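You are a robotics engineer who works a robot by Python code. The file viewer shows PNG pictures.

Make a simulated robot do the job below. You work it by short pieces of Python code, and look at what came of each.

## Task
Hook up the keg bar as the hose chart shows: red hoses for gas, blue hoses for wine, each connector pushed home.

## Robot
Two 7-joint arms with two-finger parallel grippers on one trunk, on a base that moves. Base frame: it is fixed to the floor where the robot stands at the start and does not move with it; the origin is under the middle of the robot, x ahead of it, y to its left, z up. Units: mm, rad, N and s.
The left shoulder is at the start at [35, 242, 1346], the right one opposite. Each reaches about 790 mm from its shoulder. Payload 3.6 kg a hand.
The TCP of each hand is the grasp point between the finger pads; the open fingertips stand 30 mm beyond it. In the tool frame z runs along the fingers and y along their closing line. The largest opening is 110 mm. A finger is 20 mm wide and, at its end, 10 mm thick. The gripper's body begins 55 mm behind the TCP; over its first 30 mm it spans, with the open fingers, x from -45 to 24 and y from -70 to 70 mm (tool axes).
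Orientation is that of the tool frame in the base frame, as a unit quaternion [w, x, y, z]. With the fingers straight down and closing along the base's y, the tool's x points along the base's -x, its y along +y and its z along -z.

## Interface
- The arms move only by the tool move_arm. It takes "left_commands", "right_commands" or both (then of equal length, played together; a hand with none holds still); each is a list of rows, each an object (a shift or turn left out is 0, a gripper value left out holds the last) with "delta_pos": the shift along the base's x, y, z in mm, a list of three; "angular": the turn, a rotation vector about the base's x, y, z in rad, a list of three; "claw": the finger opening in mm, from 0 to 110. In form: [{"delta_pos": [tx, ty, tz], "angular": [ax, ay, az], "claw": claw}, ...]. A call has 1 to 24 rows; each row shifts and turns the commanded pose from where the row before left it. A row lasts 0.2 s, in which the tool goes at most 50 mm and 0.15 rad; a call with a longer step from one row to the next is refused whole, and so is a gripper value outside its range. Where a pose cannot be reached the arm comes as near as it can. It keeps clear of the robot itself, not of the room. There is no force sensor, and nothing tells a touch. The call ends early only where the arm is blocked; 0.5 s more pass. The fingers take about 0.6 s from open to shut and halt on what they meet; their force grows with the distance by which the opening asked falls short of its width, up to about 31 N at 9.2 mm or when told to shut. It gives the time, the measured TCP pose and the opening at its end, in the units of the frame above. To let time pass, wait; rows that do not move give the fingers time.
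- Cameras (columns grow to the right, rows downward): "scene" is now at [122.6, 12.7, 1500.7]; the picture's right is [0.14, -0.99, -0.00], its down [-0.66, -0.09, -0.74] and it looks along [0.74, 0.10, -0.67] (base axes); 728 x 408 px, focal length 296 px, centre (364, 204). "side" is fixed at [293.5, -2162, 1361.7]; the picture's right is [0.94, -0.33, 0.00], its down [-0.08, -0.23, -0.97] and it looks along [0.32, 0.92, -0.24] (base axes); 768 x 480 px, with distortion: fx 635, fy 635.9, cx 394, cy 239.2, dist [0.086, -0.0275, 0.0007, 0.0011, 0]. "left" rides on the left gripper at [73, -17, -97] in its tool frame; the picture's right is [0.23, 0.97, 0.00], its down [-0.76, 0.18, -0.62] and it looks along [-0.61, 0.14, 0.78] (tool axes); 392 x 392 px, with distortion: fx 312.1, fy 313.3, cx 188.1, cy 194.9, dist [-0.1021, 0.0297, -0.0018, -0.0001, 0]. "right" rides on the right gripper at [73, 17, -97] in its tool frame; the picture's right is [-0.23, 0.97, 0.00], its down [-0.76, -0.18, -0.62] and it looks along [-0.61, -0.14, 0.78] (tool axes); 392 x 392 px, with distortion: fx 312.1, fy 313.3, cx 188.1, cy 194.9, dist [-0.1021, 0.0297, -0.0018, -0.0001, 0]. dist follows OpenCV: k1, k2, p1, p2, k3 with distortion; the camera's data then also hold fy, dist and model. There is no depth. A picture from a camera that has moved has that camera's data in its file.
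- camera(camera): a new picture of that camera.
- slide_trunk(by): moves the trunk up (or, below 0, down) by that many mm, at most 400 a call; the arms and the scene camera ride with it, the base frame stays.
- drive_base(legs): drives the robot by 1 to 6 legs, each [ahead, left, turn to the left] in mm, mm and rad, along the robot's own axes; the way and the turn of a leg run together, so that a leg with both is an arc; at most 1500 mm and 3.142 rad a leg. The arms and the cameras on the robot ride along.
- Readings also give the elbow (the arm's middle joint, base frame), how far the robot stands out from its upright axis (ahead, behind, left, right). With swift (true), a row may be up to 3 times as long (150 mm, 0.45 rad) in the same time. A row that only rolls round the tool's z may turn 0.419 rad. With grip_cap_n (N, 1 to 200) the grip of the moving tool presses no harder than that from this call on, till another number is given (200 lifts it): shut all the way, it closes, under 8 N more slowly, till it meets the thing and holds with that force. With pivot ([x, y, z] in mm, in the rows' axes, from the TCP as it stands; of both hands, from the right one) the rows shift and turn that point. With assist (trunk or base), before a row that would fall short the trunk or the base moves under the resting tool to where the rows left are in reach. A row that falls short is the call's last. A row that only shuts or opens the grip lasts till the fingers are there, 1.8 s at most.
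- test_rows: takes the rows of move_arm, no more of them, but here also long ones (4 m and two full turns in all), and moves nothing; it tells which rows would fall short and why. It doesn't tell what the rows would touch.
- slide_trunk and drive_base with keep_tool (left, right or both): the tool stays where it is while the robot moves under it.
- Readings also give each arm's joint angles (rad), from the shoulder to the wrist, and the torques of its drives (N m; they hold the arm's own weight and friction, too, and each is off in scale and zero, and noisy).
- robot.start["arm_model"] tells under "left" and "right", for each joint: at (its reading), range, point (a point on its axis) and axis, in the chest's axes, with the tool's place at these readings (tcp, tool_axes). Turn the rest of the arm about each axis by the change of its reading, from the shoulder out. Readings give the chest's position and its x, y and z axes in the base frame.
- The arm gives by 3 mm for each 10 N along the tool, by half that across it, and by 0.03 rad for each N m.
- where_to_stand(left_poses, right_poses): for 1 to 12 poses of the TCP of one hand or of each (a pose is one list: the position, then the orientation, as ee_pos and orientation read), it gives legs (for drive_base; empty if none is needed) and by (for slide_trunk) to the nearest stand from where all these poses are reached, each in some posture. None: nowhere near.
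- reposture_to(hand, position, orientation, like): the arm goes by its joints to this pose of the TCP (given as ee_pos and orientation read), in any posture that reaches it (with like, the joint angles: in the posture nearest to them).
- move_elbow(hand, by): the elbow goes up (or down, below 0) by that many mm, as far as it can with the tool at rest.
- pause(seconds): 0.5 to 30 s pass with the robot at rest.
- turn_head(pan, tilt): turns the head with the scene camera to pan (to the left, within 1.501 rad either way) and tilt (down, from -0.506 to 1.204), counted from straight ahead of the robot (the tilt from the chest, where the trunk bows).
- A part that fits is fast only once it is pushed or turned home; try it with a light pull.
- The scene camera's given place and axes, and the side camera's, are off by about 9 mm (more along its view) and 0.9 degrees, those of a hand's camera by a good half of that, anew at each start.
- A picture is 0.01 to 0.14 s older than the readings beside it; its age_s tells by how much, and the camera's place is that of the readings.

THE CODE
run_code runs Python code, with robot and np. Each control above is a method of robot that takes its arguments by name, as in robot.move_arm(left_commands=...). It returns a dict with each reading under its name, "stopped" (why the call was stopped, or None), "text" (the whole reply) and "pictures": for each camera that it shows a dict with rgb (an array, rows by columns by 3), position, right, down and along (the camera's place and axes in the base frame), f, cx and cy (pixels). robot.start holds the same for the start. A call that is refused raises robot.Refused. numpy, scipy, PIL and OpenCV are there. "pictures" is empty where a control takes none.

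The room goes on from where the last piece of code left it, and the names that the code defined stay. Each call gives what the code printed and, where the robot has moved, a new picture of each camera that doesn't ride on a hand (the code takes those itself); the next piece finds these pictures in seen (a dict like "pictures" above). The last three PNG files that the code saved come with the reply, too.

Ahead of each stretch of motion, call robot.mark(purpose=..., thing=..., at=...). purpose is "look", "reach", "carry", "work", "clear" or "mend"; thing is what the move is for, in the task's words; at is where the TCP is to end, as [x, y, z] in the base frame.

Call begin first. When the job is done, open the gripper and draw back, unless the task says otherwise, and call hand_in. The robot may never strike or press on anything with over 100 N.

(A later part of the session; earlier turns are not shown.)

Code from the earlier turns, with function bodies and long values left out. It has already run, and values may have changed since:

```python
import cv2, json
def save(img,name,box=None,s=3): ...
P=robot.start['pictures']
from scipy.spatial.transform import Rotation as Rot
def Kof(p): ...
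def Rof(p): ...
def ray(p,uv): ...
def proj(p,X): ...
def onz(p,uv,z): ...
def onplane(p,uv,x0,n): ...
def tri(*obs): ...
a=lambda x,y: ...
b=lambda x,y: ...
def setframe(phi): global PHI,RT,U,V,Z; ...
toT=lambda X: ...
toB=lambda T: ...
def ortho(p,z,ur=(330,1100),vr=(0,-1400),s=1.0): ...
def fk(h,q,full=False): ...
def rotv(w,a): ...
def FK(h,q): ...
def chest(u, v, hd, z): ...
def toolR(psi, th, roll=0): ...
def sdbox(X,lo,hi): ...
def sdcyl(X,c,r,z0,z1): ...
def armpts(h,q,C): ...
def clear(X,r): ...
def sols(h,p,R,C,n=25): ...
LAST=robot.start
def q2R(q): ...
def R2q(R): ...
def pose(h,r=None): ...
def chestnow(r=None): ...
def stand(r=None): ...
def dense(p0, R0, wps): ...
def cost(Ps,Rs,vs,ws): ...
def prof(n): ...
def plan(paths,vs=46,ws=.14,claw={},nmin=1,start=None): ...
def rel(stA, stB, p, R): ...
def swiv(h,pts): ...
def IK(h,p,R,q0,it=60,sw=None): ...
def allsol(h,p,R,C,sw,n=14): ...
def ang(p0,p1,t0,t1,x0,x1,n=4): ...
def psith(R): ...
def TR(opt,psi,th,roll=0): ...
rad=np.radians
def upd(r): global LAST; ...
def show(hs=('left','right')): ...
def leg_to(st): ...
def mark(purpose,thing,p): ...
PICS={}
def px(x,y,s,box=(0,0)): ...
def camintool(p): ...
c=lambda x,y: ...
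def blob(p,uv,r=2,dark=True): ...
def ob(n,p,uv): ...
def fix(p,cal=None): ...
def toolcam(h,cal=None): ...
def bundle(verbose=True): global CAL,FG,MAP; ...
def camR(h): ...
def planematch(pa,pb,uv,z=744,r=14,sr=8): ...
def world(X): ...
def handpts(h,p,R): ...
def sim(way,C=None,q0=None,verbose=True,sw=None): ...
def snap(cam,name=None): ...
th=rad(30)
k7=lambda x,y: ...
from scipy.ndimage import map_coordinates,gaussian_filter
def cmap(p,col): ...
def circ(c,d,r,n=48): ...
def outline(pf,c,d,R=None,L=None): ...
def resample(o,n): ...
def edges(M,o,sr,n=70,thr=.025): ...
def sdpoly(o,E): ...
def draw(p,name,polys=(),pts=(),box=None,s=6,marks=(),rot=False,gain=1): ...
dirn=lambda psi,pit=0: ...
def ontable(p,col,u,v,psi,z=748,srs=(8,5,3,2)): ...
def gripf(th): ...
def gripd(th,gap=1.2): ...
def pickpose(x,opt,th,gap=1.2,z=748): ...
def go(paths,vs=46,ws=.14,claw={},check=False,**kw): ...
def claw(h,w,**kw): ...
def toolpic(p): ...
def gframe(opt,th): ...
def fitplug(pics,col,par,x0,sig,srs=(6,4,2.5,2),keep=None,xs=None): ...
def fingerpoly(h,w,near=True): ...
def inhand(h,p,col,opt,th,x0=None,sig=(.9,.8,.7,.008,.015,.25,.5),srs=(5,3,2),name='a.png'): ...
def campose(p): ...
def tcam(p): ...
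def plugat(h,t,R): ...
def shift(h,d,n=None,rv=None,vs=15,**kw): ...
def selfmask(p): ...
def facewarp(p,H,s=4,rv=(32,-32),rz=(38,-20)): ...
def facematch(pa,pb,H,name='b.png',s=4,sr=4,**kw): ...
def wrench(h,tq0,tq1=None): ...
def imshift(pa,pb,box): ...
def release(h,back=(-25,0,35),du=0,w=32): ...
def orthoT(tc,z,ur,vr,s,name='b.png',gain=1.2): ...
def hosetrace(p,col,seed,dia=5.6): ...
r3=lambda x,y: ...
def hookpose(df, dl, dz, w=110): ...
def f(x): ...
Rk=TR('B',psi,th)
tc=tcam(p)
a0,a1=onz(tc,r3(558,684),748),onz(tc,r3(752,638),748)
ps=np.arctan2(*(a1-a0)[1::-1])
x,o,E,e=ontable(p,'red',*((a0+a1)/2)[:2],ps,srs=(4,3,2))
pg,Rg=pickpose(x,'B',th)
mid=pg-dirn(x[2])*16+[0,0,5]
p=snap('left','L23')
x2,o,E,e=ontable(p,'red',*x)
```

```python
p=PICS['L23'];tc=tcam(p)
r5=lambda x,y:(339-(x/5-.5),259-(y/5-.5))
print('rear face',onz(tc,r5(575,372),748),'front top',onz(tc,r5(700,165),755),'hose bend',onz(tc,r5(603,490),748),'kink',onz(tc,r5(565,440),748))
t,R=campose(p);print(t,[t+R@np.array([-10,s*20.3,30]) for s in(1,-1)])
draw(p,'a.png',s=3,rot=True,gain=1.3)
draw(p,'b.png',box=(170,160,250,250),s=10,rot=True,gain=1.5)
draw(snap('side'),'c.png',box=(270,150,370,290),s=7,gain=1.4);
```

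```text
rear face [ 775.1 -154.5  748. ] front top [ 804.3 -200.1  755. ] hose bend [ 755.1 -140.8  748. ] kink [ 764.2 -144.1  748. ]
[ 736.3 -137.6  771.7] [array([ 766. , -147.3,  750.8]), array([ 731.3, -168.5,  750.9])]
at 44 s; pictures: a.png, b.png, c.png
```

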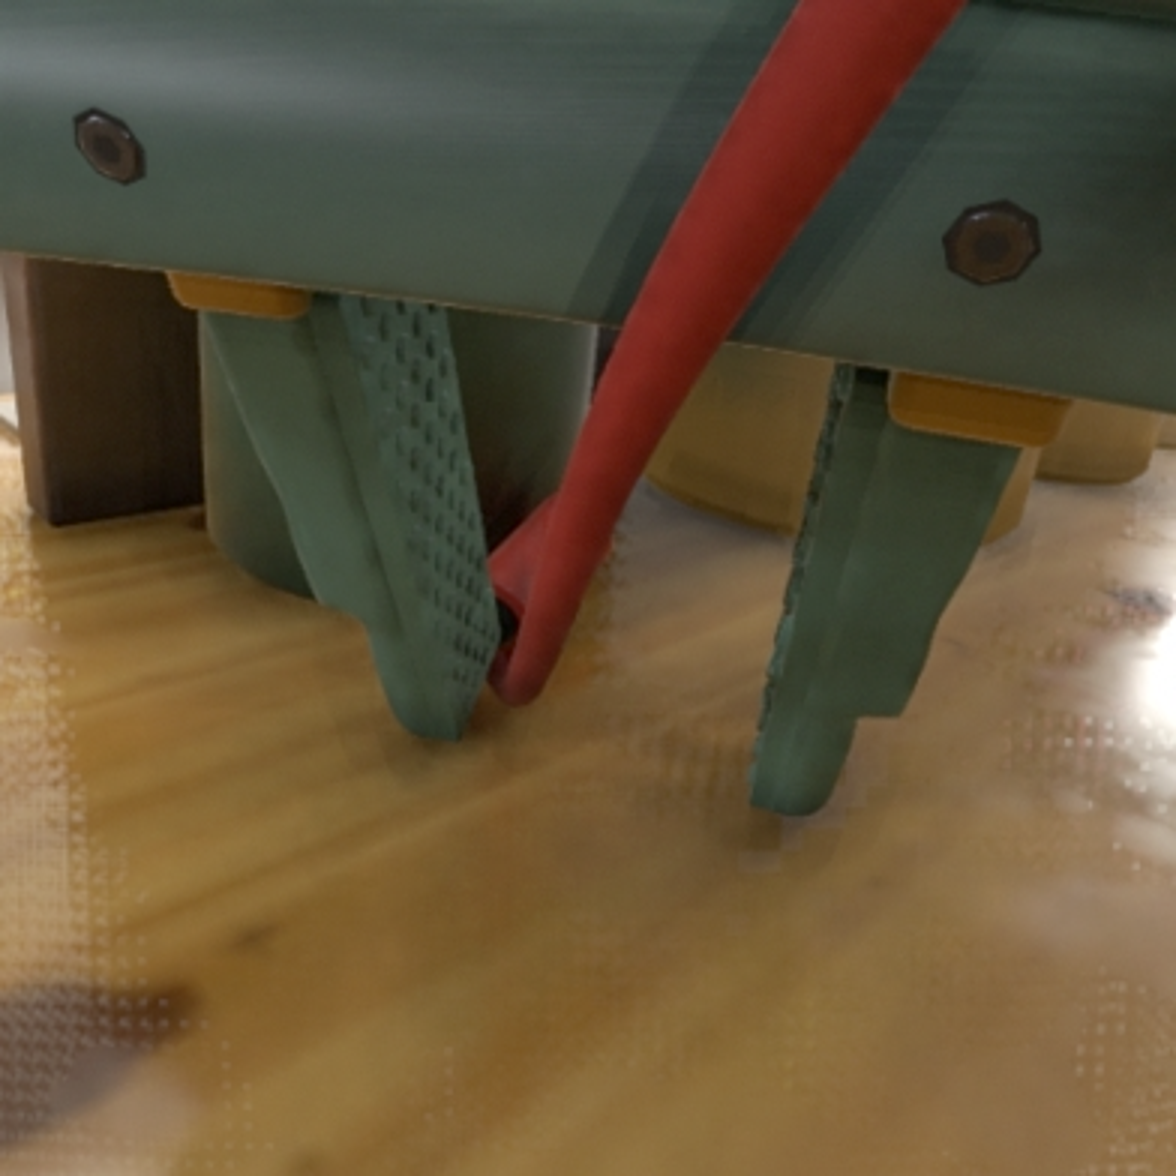

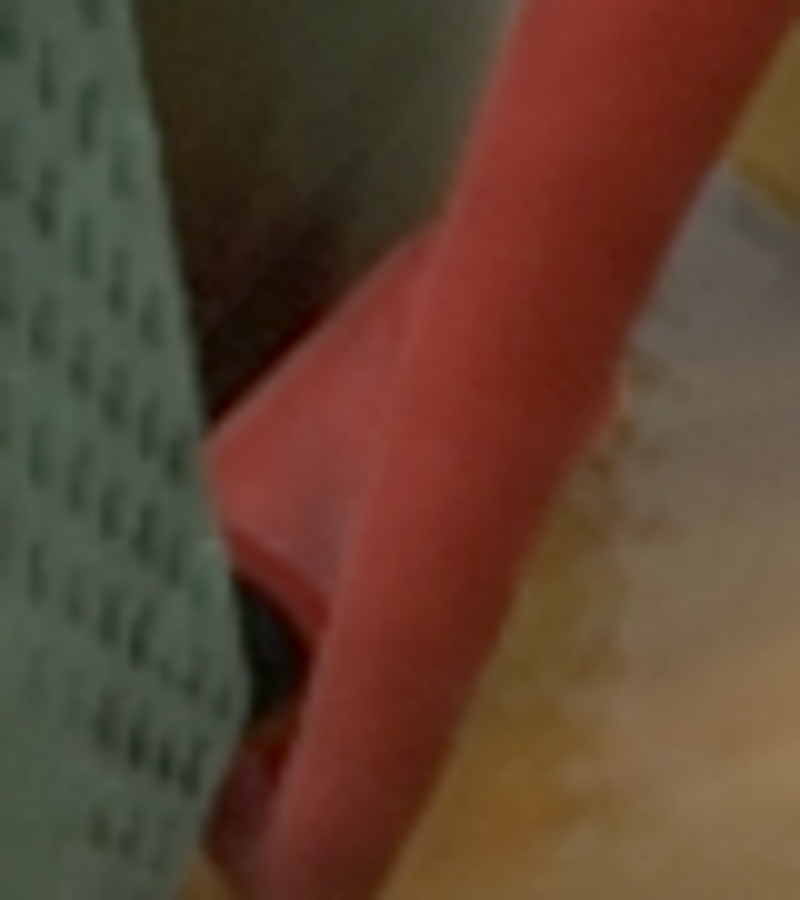

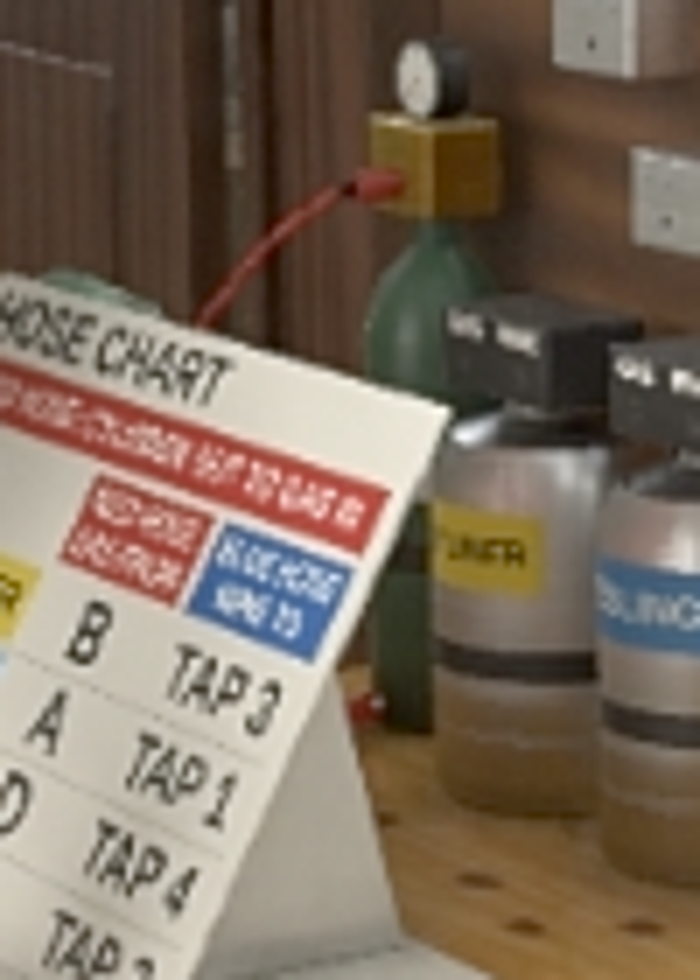

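```python
psi=rad(-18);Rk=TR('B',psi,th)
t0,R0=pose('left');piv=t0+R0@np.array([-5,20.3,28])
W=[]
for k in (1,2,3):
    R=TR('B',rad(-58.6+40.6*k/3),th);t=piv-R@np.array([-5,20.3,28])+np.array([-1,-3,0])*k/3;t[2]=772.2;W.append((t,R))
mark('reach','free connector of the red hose',W[-1][0])
go({'left':W},vs=12,ws=.12,check=True);show(['left'])
p=snap('left','L24');draw(p,'a.png',s=3,rot=True,gain=1.3);
```

```text
left rows 7 bad [] clear (40, 'chart', 7) maxdq 0.18 q [0.02, 0.66, 0.04, 1.73, 0.72, -1.43, 1.15] elbow [475.1 102.4 949. ]
arm-arm 373
left at [ 737.6 -161.2  773.9] err [-0.3 -2.2  1.7] rot err [-0.1 -0.1 -0.2] w 40.6
t 45.8 stand [86.279, -101.855, -0.933] chest [ 115.4 -139.3 1200.4]
left [ 737.6 -161.2  773.9] yaw of y 161.8 tilt -30.1 w 40.6 q [0.08, 0.36, 0.29, 1.73, 0.61, -1.52, 0.86] sw 0.38 elbow [424.6  54.8 908.6] (38, 'chart')
at 46 s; pictures: scene, side, a.png
```

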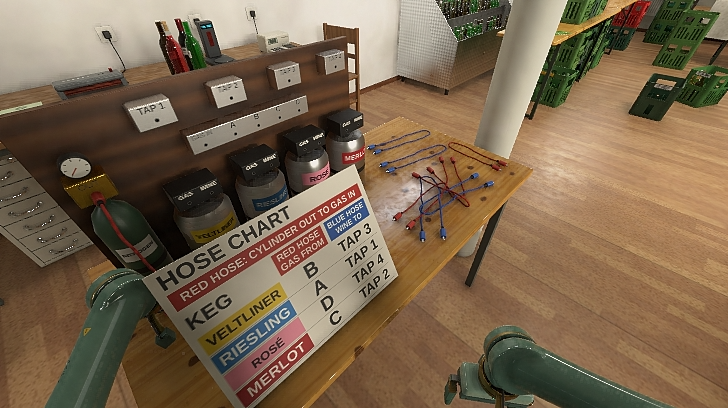

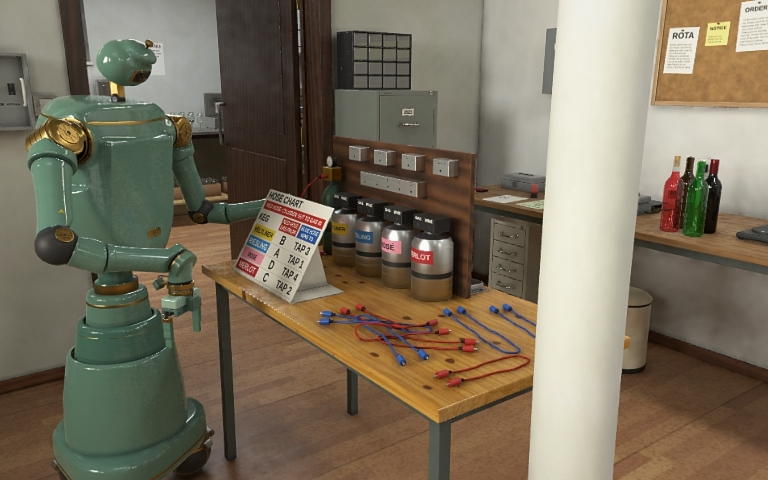

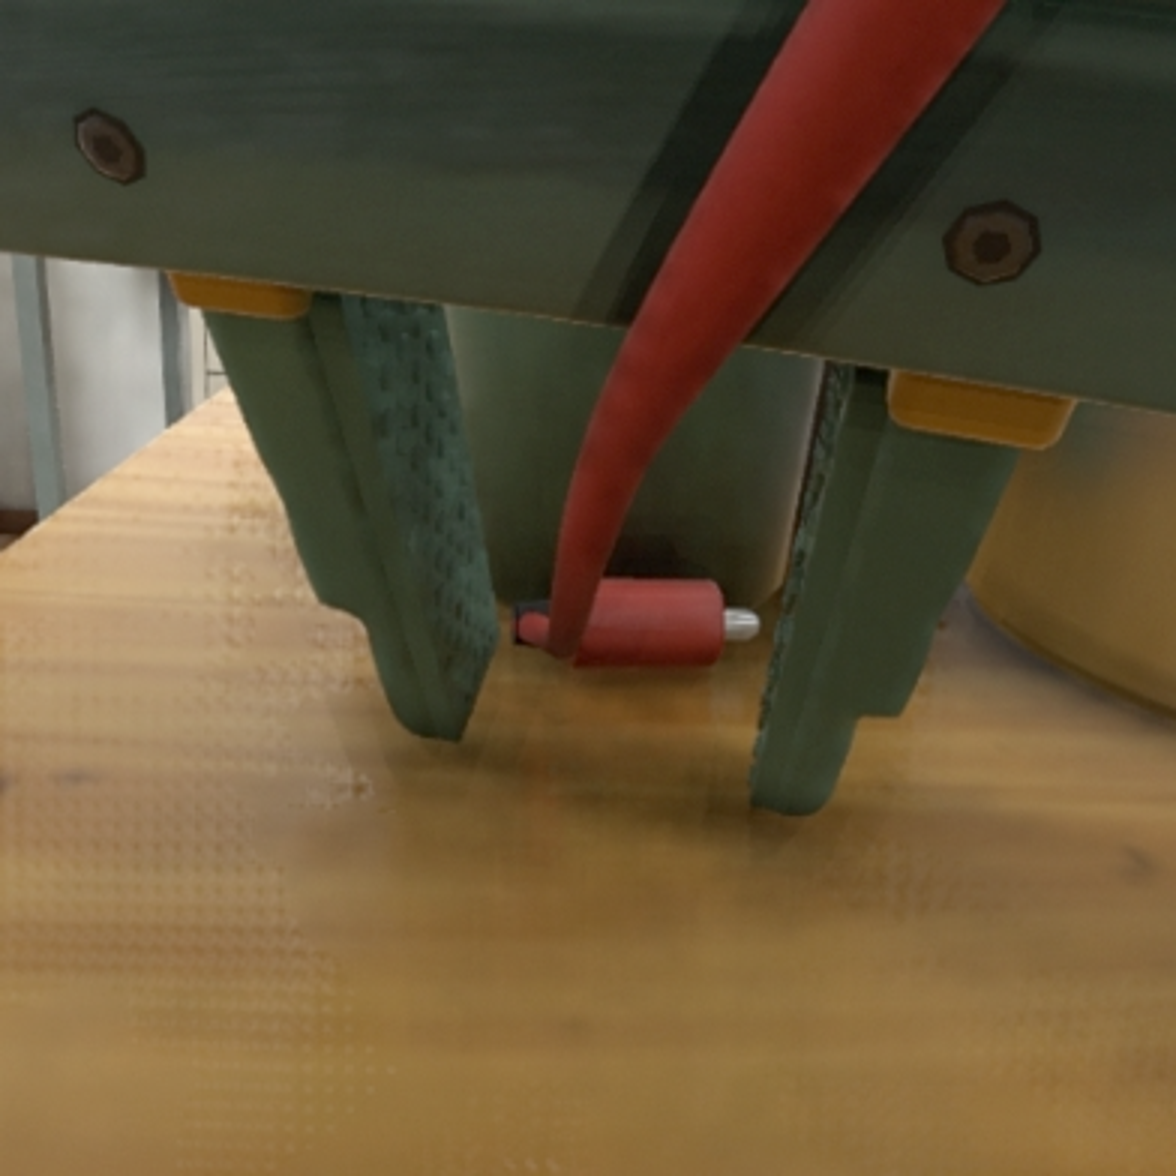

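```python
p=PICS['L24'];tc=tcam(p);t,R=campose(p)
H=hosetrace(p,'red',[r3(*q) for q in [(566,630),(572,600),(585,550),(602,495),(630,440),(665,385)]],5.35)
print((H-t)@R)
print(onz(tc,r3(518,622),748),onz(tc,r3(760,625),748),onz(tc,r3(560,648),748))
```

```text
[202.8 181.5] w px 8.4 [ 813.  -164.   732.2]
[200.8 191.5] w px 22.0 [ 702.8 -154.   786.6]
[196.5 208.2] w px 15.8 [ 732.3 -156.9  780.3]
[190.8 226.5] w px 19.0 [ 717.5 -156.1  791.4]
[181.5 244.8] w px 20.8 [ 711.9 -156.9  798.4]
[169.8 263.2] w px 20.0 [ 716.4 -160.   802.6]
[[-41.9  21.5  72.4]
 [ 24.1  -3.5 -28.8]
 [  2.2   3.   -8.8]
 [  9.   -0.9 -25.6]
 [  9.9  -3.3 -34.2]
 [  3.2  -4.9 -35.2]]
[ 781.5 -152.5  748. ] [ 786.4 -197.3  748. ] [ 772.3 -159.3  748. ]
at 46 s; pictures: none, as the robot has not moved
```

```python
claw('left',0)
s=stand();Q=rotv([0,0,1],s[2]);pr=Q@np.array([330,-260,0])+[s[0],s[1],1030]
Rk=TR('B',rad(-25),th)
pl=np.array([690,-110,1110.])
mark('mend','red hose with its free connector',pl)
go({'left':[([728,-135,830],TR('B',rad(-18),th)),([712,-95,950],Rk),(pl,TR('B',rad(-40),rad(35)))],'right':[(pr,TR('B',s[2]+.3,rad(30)))]},vs=38,claw={'right':40},check=True);show()
p=snap('left','L25');draw(p,'a.png',s=2.5,rot=True,gain=1.3);
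save(snap('scene')['rgb'],'b.png',(0,50,260,330),4)
```

```text
left width 4.1
left rows 11 bad [] clear (31, 'chart', 2) maxdq 0.24 q [0.15, 0.97, 0.73, 2.32, 2.14, -2.59, 1.5] elbow [ 550.8  130.  1038. ]
right rows 11 bad [7, 8, 9, 10, 11] clear (157, 'table', 0) maxdq 0.62 q [0.47, 0.7, 0.02, 2.49, 2.35, -2.84, 1.75] elbow [-167.1 -503.3  982.6]
arm-arm 373
left at [706.2 -96.9 989. ] err [  16.2   13.1 -121. ] rot err [ 2.4  3.  11.2] w 4.1
right at [ 104.  -519.2  911.4] err [  30.1    2.6 -118.6] rot err [ 7.8  7.9 -6. ] w 39.5
t 48.4 stand [86.279, -101.855, -0.933] chest [ 116.2 -140.1 1201.6]
left [706.2 -96.9 989. ] yaw of y 151.2 tilt -31.2 w 4.1 q [0.06, 0.6, 0.66, 2.28, 1.56, -2.45, 1.22] sw 0.42 elbow [475.6  96.4 947.7] (65, 'chart')
right [ 104.  -519.2  911.4] yaw of y 137.6 tilt -19.0 w 39.5 q [0.83, 1.16, -1.11, 2.51, 1.34, -1.73, 1.62] sw 1.41 elbow [-224.8 -547.4 1093. ] (325, 'table')
at 49 s; pictures: scene, side, a.png, b.png
```

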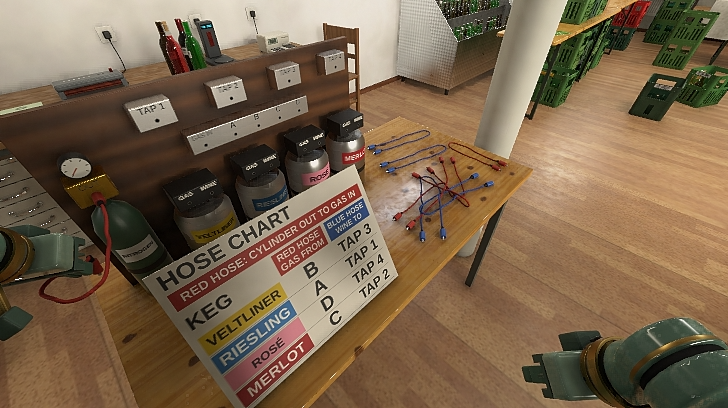

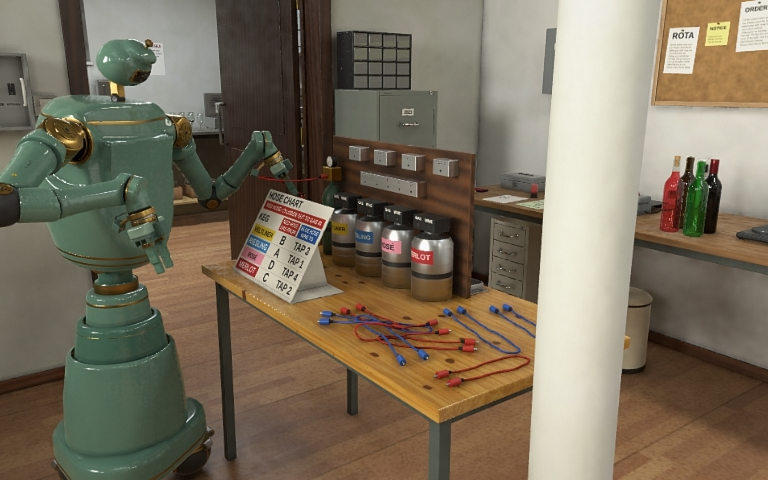

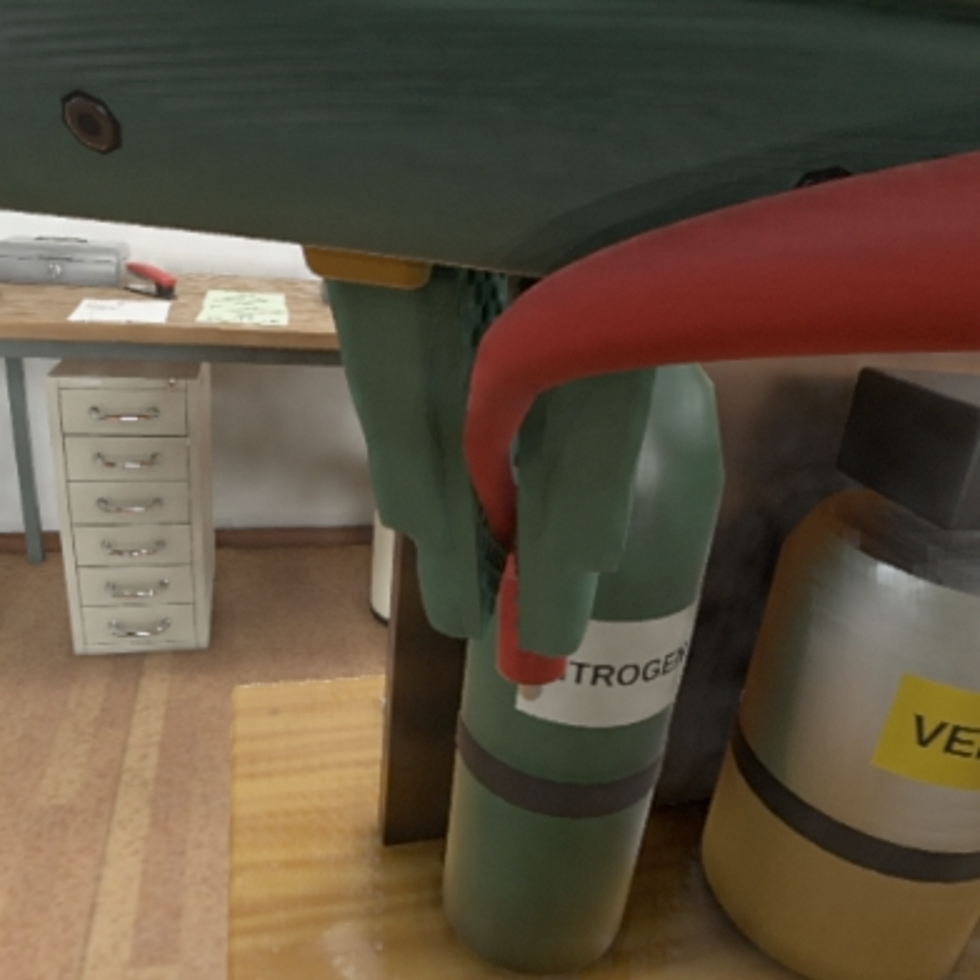

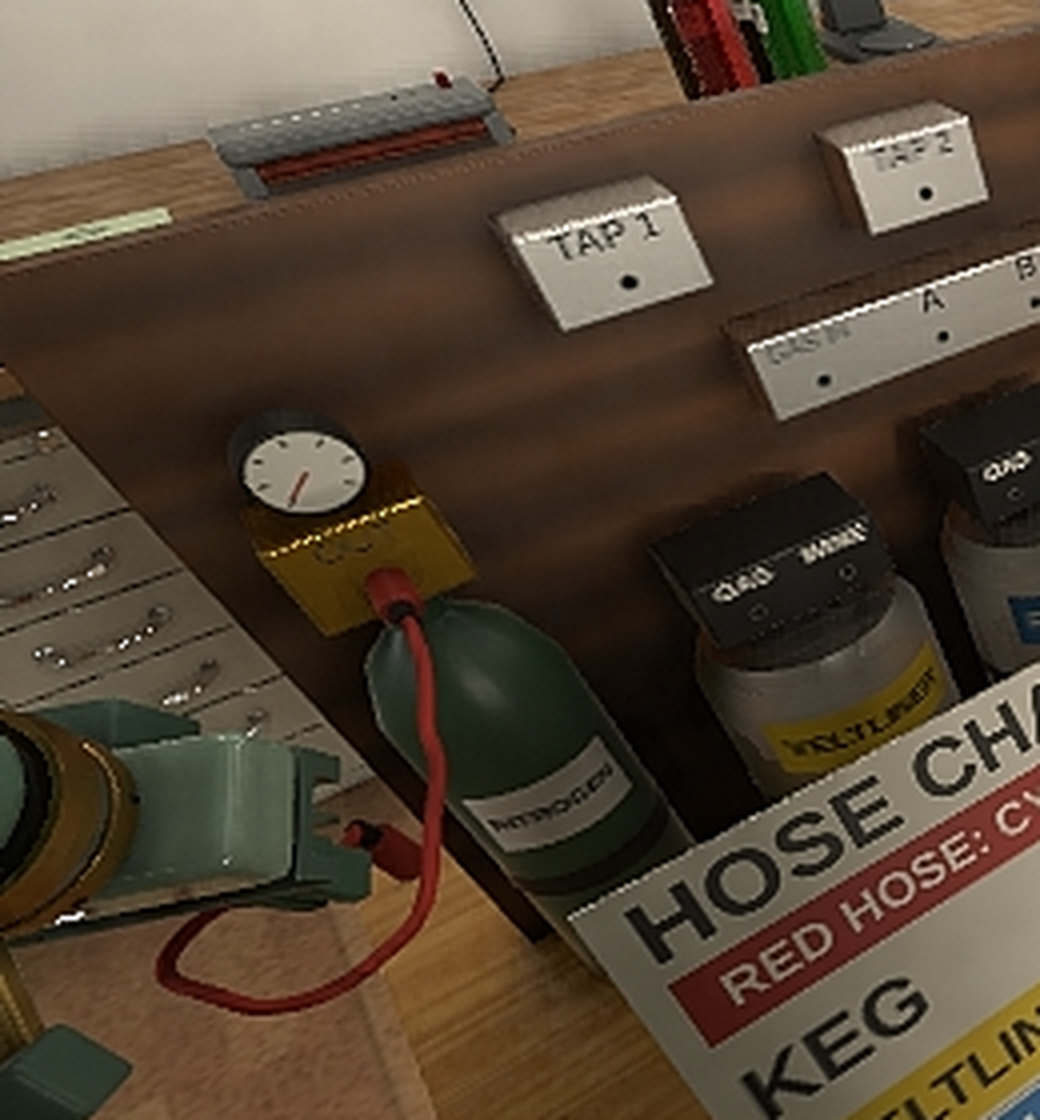

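```python
def go(paths,vs=46,ws=.14,claw={},check=True,dry=False,minclear=None,**kw):
    cmd,way=plan(paths,vs,ws,claw)
    if check: sim(way)
    n=len(next(iter(cmd.values())))
    if check:
        tx=robot.test_rows(**{k:v[:24] for k,v in cmd.items()})['text']
        if 'every row is in reach' not in tx or 'short' in tx: print(tx);raise RuntimeError('not in reach')
    if dry: return
    for i in range(0,n,24): r=upd(robot.move_arm(**{k:v[i:i+24] for k,v in cmd.items()},**kw))
    for h in paths:
        p,R=pose(h);print(h,'at',p,'err',p-paths[h][-1][0],'rot err',np.degrees(Rot.from_matrix(R@paths[h][-1][1].T).as_rotvec()),'w',LAST[h+'_gripper_width'])
    return r
pl=np.array([655,-280,1130.]);Rl=TR('B',rad(-45),rad(14))
mark('carry','red hose with its free connector',pl)
upd(robot.slide_trunk(by=140));show()
ST2=np.array([130,-390,0.])
# right hand: where it should wait once the base is at the second stand
prw=np.array([590,-440,1130.]);Rr=TR('B',rad(50),rad(55))
pr,RR=rel(stand(),ST2,prw,Rr);print(pr)
go({'left':[([680,-150,1135],TR('B',rad(-35),rad(25))),(pl,Rl)],'right':[(pr,RR)]},dry=True)
C=chest(*ST2,1340)
for h,p_,R_ in(('left',pl,Rl),('right',prw,Rr),('right',np.array([790,-383,1055.]),TR('A',0,rad(38)))): print(h,[np.round(q,1).tolist() for sw in(.5,1.) for q in allsol(h,p_,R_,C,sw,8) if q[5]<0])
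```

```text
t 51.5 stand [86.279, -101.855, -0.933] chest [  97.  -115.4 1338.6]
left [ 707.3  -97.6 1127.2] yaw of y 151.7 tilt -31.2 w 4.1 q [-0.41, 1.12, 0.57, 2.19, 1.44, -1.75, 1.3] sw 1.16 elbow [ 515.8  209.9 1217.4] (119, 'gusset')
right [ 103.4 -518.6 1050.2] yaw of y 137.6 tilt -19.0 w 39.5 q [0.76, 1.11, -1.08, 2.41, 1.38, -1.74, 1.55] sw 1.37 elbow [-231.4 -530.5 1223.1] (435, 'chart')
[ 320.  -501.2 1130. ]
left rows 8 bad [] clear (80, 'gusset', 8) maxdq 0.25 q [0.96, 0.99, -0.77, 1.83, 1.82, -2.09, 1.48] elbow [ 599.7   31.1 1239.2]
right rows 8 bad [] clear (340, 'chart', 8) maxdq 0.14 q [1.14, 0.78, -1.37, 2.12, 0.95, -0.91, 0.87] elbow [-114.3 -568.8 1232.8]
arm-arm 322
left [[0.9, 0.2, -0.5, 1.6, 1.7, -2.6, 1.0], [1.2, 0.4, -1.0, 1.6, 1.8, -2.1, 0.8]]
right [[0.5, 0.3, -0.5, 2.1, 1.1, -1.5, 0.4], [0.8, 0.6, -0.9, 2.1, 1.1, -1.2, 0.6]]
right [[1.1, -0.2, -0.7, 0.7, 0.4, -1.3, -2.1], [1.2, -0.1, -1.1, 0.7, 0.8, -1.3, -1.9]]
at 52 s; pictures: scene, side
```

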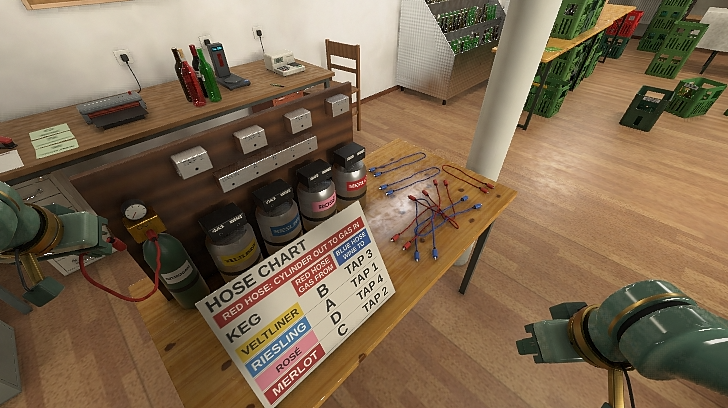

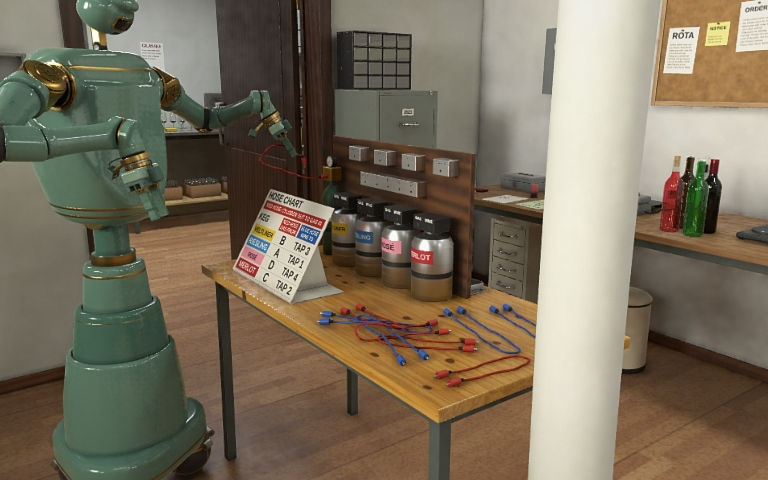

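```python
def legs_to(sts):
    s=stand();out=[]
    for st in sts:
        d=rotv([0,0,1],-s[2])@np.array([st[0]-s[0],st[1]-s[1],0]);t=st[2]-s[2];d=d[:2]
        if abs(t)>1e-3: d=np.linalg.solve(np.array([[np.sin(t),-(1-np.cos(t))],[1-np.cos(t),np.sin(t)]])/t,d)
        out.append([float(d[0]),float(d[1]),float(t)]);s=np.array(st,float)
    return out
ST2=np.array([165,-420,0.]);prw=np.array([590,-440,1115.])
pr,RR=rel(stand(),ST2,prw,Rr)
go({'left':[([680,-150,1135],TR('B',rad(-35),rad(25))),(pl,Rl)],'right':[(pr,RR)]});show()
lg=legs_to([ST2]);print(lg)
# closest pass of the arc to the table leg
s=stand();a_,l_,t_=lg[0];dm=[]
for k in np.linspace(0,1,21):
    tt=t_*k+1e-9;d=np.array([[np.sin(tt),-(1-np.cos(tt))],[1-np.cos(tt),np.sin(tt)]])/tt@np.array([a_,l_])*k;x=s[:2]+rotv([0,0,1],s[2])[:2,:2]@d;dm.append(np.linalg.norm(x-[412,-93]))
print(np.round(dm))
```

```text
left rows 8 bad [] clear (80, 'gusset', 8) maxdq 0.25 q [0.96, 0.99, -0.77, 1.83, 1.82, -2.09, 1.48] elbow [ 599.7   31.1 1239.2]
right rows 8 bad [] clear (330, 'chart', 8) maxdq 0.12 q [1.13, 0.71, -1.45, 2.2, 0.78, -1.0, 1.08] elbow [ -95.4 -566.  1222.1]
arm-arm 304
left at [ 654.3 -280.1 1131.4] err [-0.7 -0.1  1.4] rot err [-0.1 -0.2 -0.4] w 4.1
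right at [ 321.7 -453.7 1113.7] err [-1.6  1.5 -1.3] rot err [ 0.  -0.1  0.2] w 39.5
t 57.3 stand [86.279, -101.855, -0.933] chest [  96.5 -115.1 1338.7]
left [ 654.3 -280.1 1131.4] yaw of y 134.6 tilt -14.2 w 4.1 q [-0.82, 2.29, 0.5, 1.83, 1.97, -0.99, 1.17] sw 2.21 elbow [ 590.4    0.8 1458.1] (79, 'gusset')
right [ 321.7 -453.7 1113.7] yaw of y 176.7 tilt -55.1 w 39.5 q [0.8, 0.63, -1.08, 2.2, 0.91, -1.18, 0.83] sw 1.05 elbow [-100.2 -525.  1153.3] (332, 'chart')
[[221.3481770070695, -257.99706454845716, 0.9330506129769991]]
[326. 330. 334. 339. 343. 348. 352. 356. 361. 365. 369. 374. 378. 382. 386. 391. 395. 399. 402. 406. 410.]
at 57 s; pictures: scene, side
```

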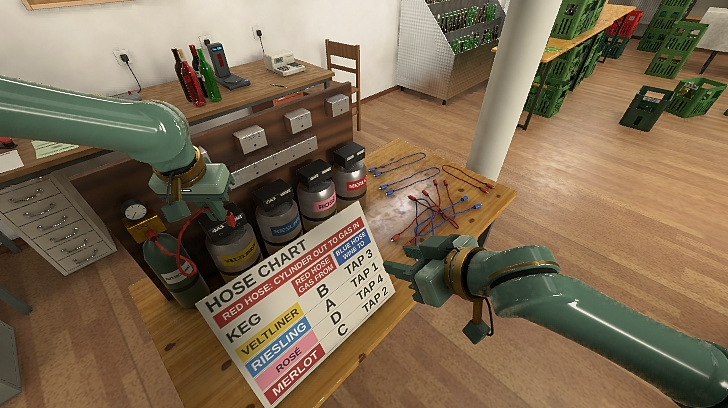

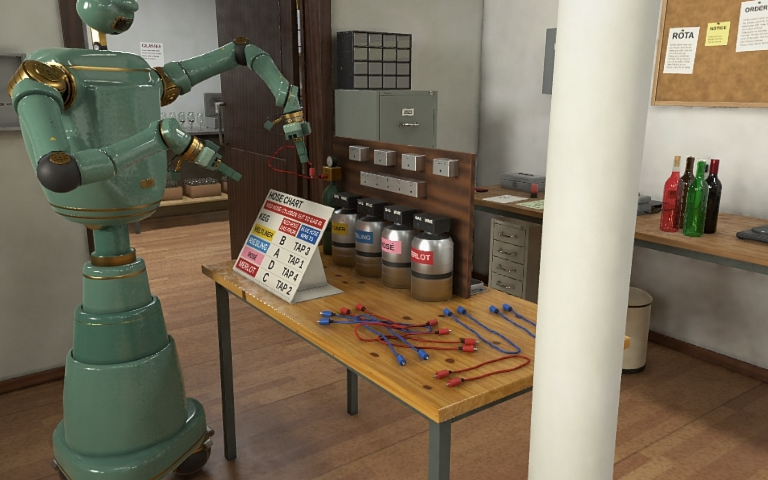

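```python
PICS['R0']=P['right'];snap('right','R1')
mark('reach','free connector of the red hose',prw)
upd(robot.drive_base(legs=lg,keep_tool='left'));show()
p=snap('right','R2');draw(p,'a.png',s=2.5,rot=True,gain=1.2)
p=snap('left','L26');draw(p,'b.png',s=2.5,rot=True,gain=1.2)
save(snap('scene','S3')['rgb'],'c.png',(200,30,728,330),3)
```

```text
t 67.8 stand [141.77, -387.212, -0.12] chest [ 160.  -389.3 1338.9]
left [ 659.  -285.2 1131.5] yaw of y 134.2 tilt -14.0 w 4.5 q [-1.1, 2.57, 0.9, 1.75, 2.07, -1.03, 0.62] sw 2.12 elbow [ 478.4  -33.1 1438.3] (83, 'gusset')
right [ 561.1 -458.4 1114.3] yaw of y -136.6 tilt -55.1 w 39.5 q [0.8, 0.63, -1.08, 2.2, 0.9, -1.18, 0.83] sw 1.05 elbow [ 320.5 -816.6 1152.6] (80, 'gusset')
at 69 s; pictures: scene, side, a.png, b.png, c.png
```

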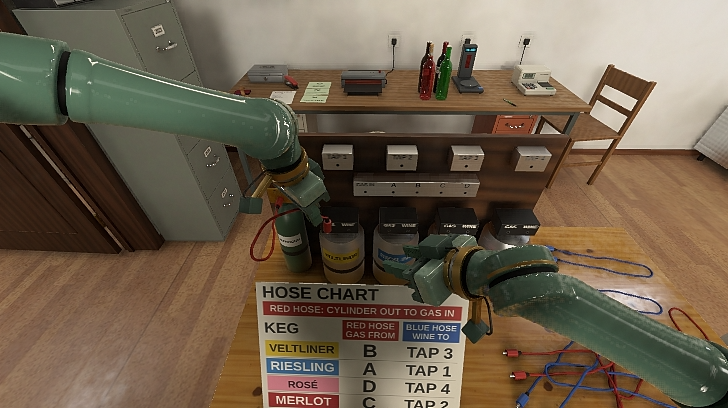

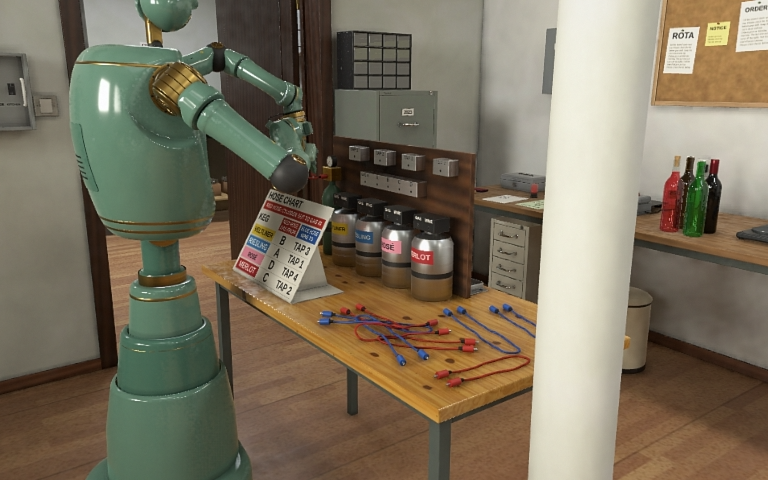

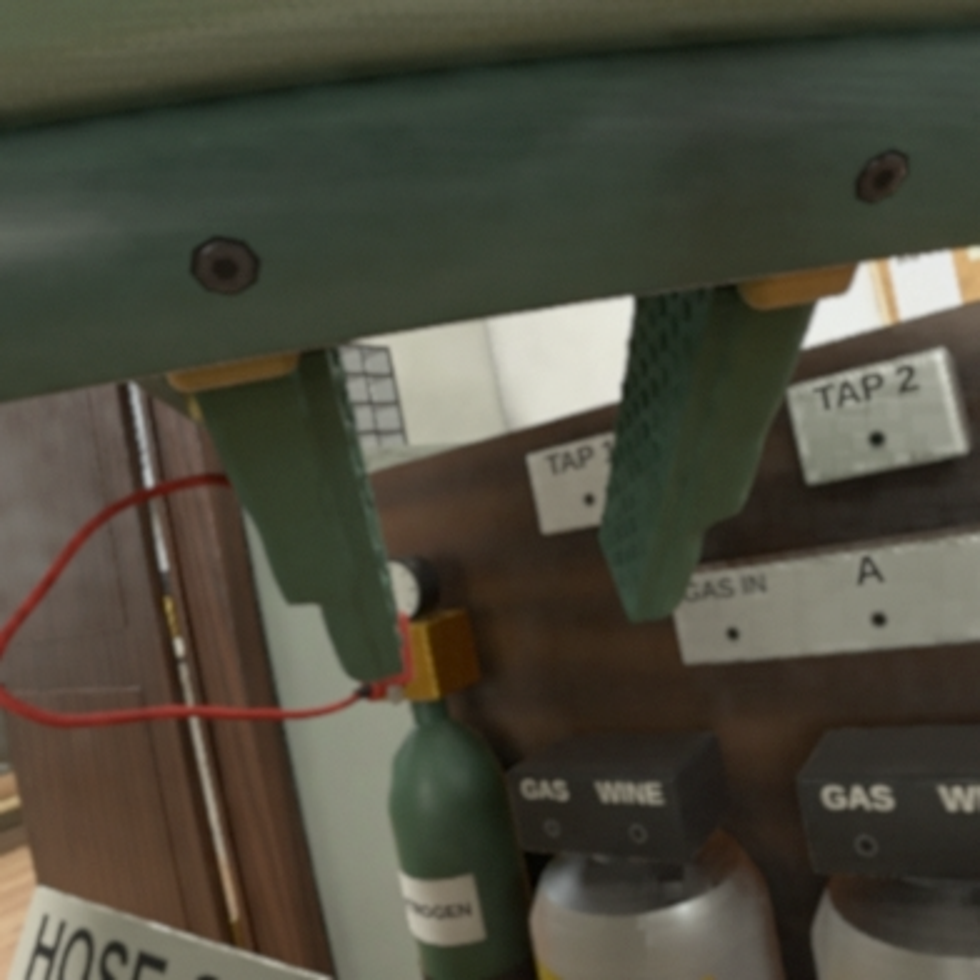

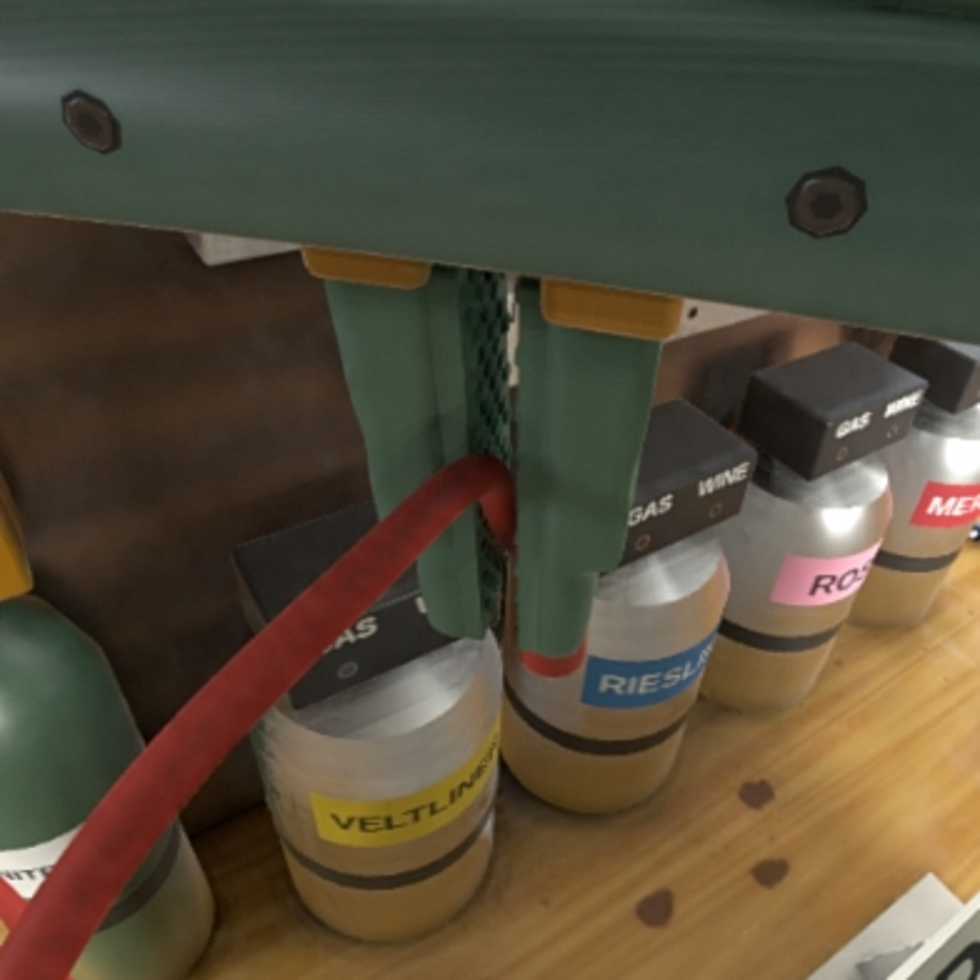

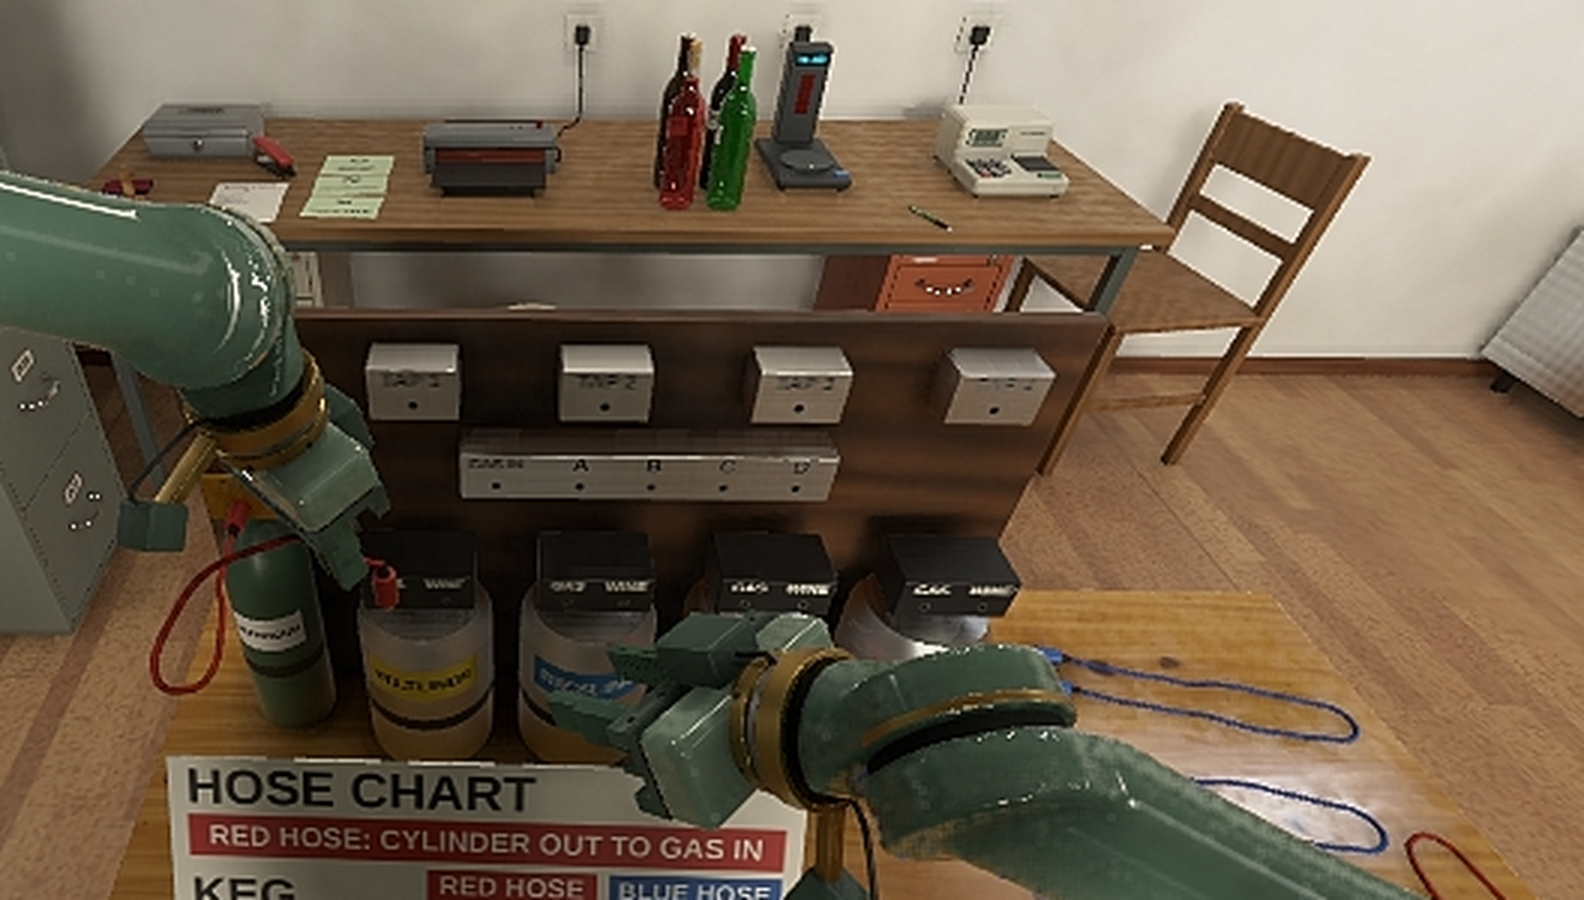

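```python
print(LAST['text'][:300])
def tfix(p):
    # calibrated camera in the table frame for any camera
    if p['cam'] in('left','right'): return tcam(p)
    q=fix(p);q['position']=toT(q['position']);q['right'],q['down'],q['along']=[toT(q[k]) for k in('right','down','along')];return q
def findhole(p,H,keg,sr=7,s=5,ret=False):
    tc=tfix(p);R=sr+7;k=np.arange(-R*s,R*s+1)/s;VV,ZZ=np.meshgrid(H[1]-k,H[2]-k)
    m=proj(tc,np.stack([np.full_like(VV,H[0]),VV,ZZ],-1).reshape(-1,3)).reshape(*VV.shape,2).astype(np.float32)
    I=cv2.remap(np.log(np.asarray(p['rgb'],np.float32).mean(2)+10),m[...,0],m[...,1],cv2.INTER_CUBIC)
    # template drawn in the picture's own blur
    t=np.arange(-6*s,6*s+1)/s;r=np.hypot(*np.meshgrid(t,t));T=((r>3.0)&(r<3.8))*1.-(r<=3.0)*.25 if keg else -(r<3.05)*1.
    sv=1/np.linalg.norm(proj(tc,H+np.array([0,1,0]))-proj(tc,H));sz=1/np.linalg.norm(proj(tc,H+np.array([0,0,1]))-proj(tc,H));b_=1.1 if p['cam']=='right' else .7
    T=gaussian_filter(T,(b_*sz*s,b_*sv*s)).astype(np.float32);M=cv2.matchTemplate(I,T,cv2.TM_CCOEFF_NORMED)
    i,j=np.unravel_index(M[1:-1,1:-1].argmax(),(M.shape[0]-2,M.shape[1]-2));i+=1;j+=1;pk=lambda l,m_,r_:.5*(l-r_)/(l-2*m_+r_)
    c=(M.shape[0]-1)/2;X=np.array([H[0],H[1]-(j+pk(*M[i,j-1:j+2])-c)/s,H[2]-(i+pk(*M[i-1:i+2,j])-c)/s])
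    return X,proj(tc,X),float(M[i,j])
R2,L26,S3,R0=PICS['R2'],PICS['L26'],PICS['S3'],PICS['R0']
draw(R0,'a.png',box=(20,90,392,230),s=4.5,gain=1.4)
draw(R2,'b.png',box=(120,100,260,200),s=10,gain=1.4)
r25=lambda x,y:(391-(x/2.5-.5),391-(y/2.5-.5))
for n,uv in [('T1',(589,498)),('T2',(877,439)),('IN',(733,634)),('A',(879,620)),('G1',(552,828)),('W1',(638,833)),('G2',(866,846))]:
    u_=835.6 if n[0] in'TIA' else 773;H=onplane(tfix(R2),r25(*uv),[u_,0,0],np.array([1.,0,0]));X,m,sc=findhole(R2,H,n[0] in 'GW',3);print('R',n,X,round(sc,2));ob(n,R2,m)
for n,uv in [('G1',(347,670)),('G2',(643,541)),('W2',(715,510)),('G3',(842,454)),('W3',(893,433)),('D',(692,313))]:
    u_=835.6 if n[0] in'D' else 773;H=onplane(tfix(L26),r25(*uv),[u_,0,0],np.array([1.,0,0]));X,m,sc=findhole(L26,H,n[0] in 'GW',3);print('L',n,X,round(sc,2))
    n='C' if n=='D' and X[1]>-600 else n
    ob(n,L26,m)
for n in ('T1','T2','T3','T4','IN','A','B','C','D'):
    X,m,sc=findhole(S3,toT(MAP[n]),False,8);print('S',n,X,round(sc,2));ob(n,S3,m)
for n,uv in [('knot',(655,908)),('knot2',(769,872)),('knot4',(756,794))]: print(n,onz(tfix(L26),r25(*uv),740))
```

```text
time: 67.8
left_ee_pos: [714.5, -72.0, 1131.5]
left_orientation: [0.118, 0.241, 0.963, -0.03]
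left_gripper_width: 4.5
left_joint angles: [-1.096, 2.566, 0.902, 1.747, 2.068, -1.033, 0.621]
left_joint torques: [11.05, 1.19, 6.08, -1.51, 0.22, 0.28, 0.07]
left_elbow: [465.9, 113.5, 1438.3]
right_ee_po
Traceback (most recent call last):
  File "code53", line 23, in <module>
    u_=835.6 if n[0] in'TIA' else 773;H=onplane(tfix(R2),r25(*uv),[u_,0,0],np.array([1.,0,0]));X,m,sc=findhole(R2,H,n[0] in 'GW',3);print('R',n,X,round(sc,2));ob(n,R2,m)
                                                                                                      ~~~~~~~~^^^^^^^^^^^^^^^^^^^^^
  File "code53", line 12, in findhole
    t=np.arange(-6*s,6*s+1)/s;r=np.hypot(*np.meshgrid(t,t));T=((r>3.0)&(r<3.8))*1.-(r<=3.0)*.25 if keg else -(r<3.05)*1.
                                                                                                            ^^^^^^^^^
TypeError: The numpy boolean negative, the `-` operator, is not supported, use the `~` operator or the logical_not function instead.
at 69 s; pictures: a.png, b.png
```

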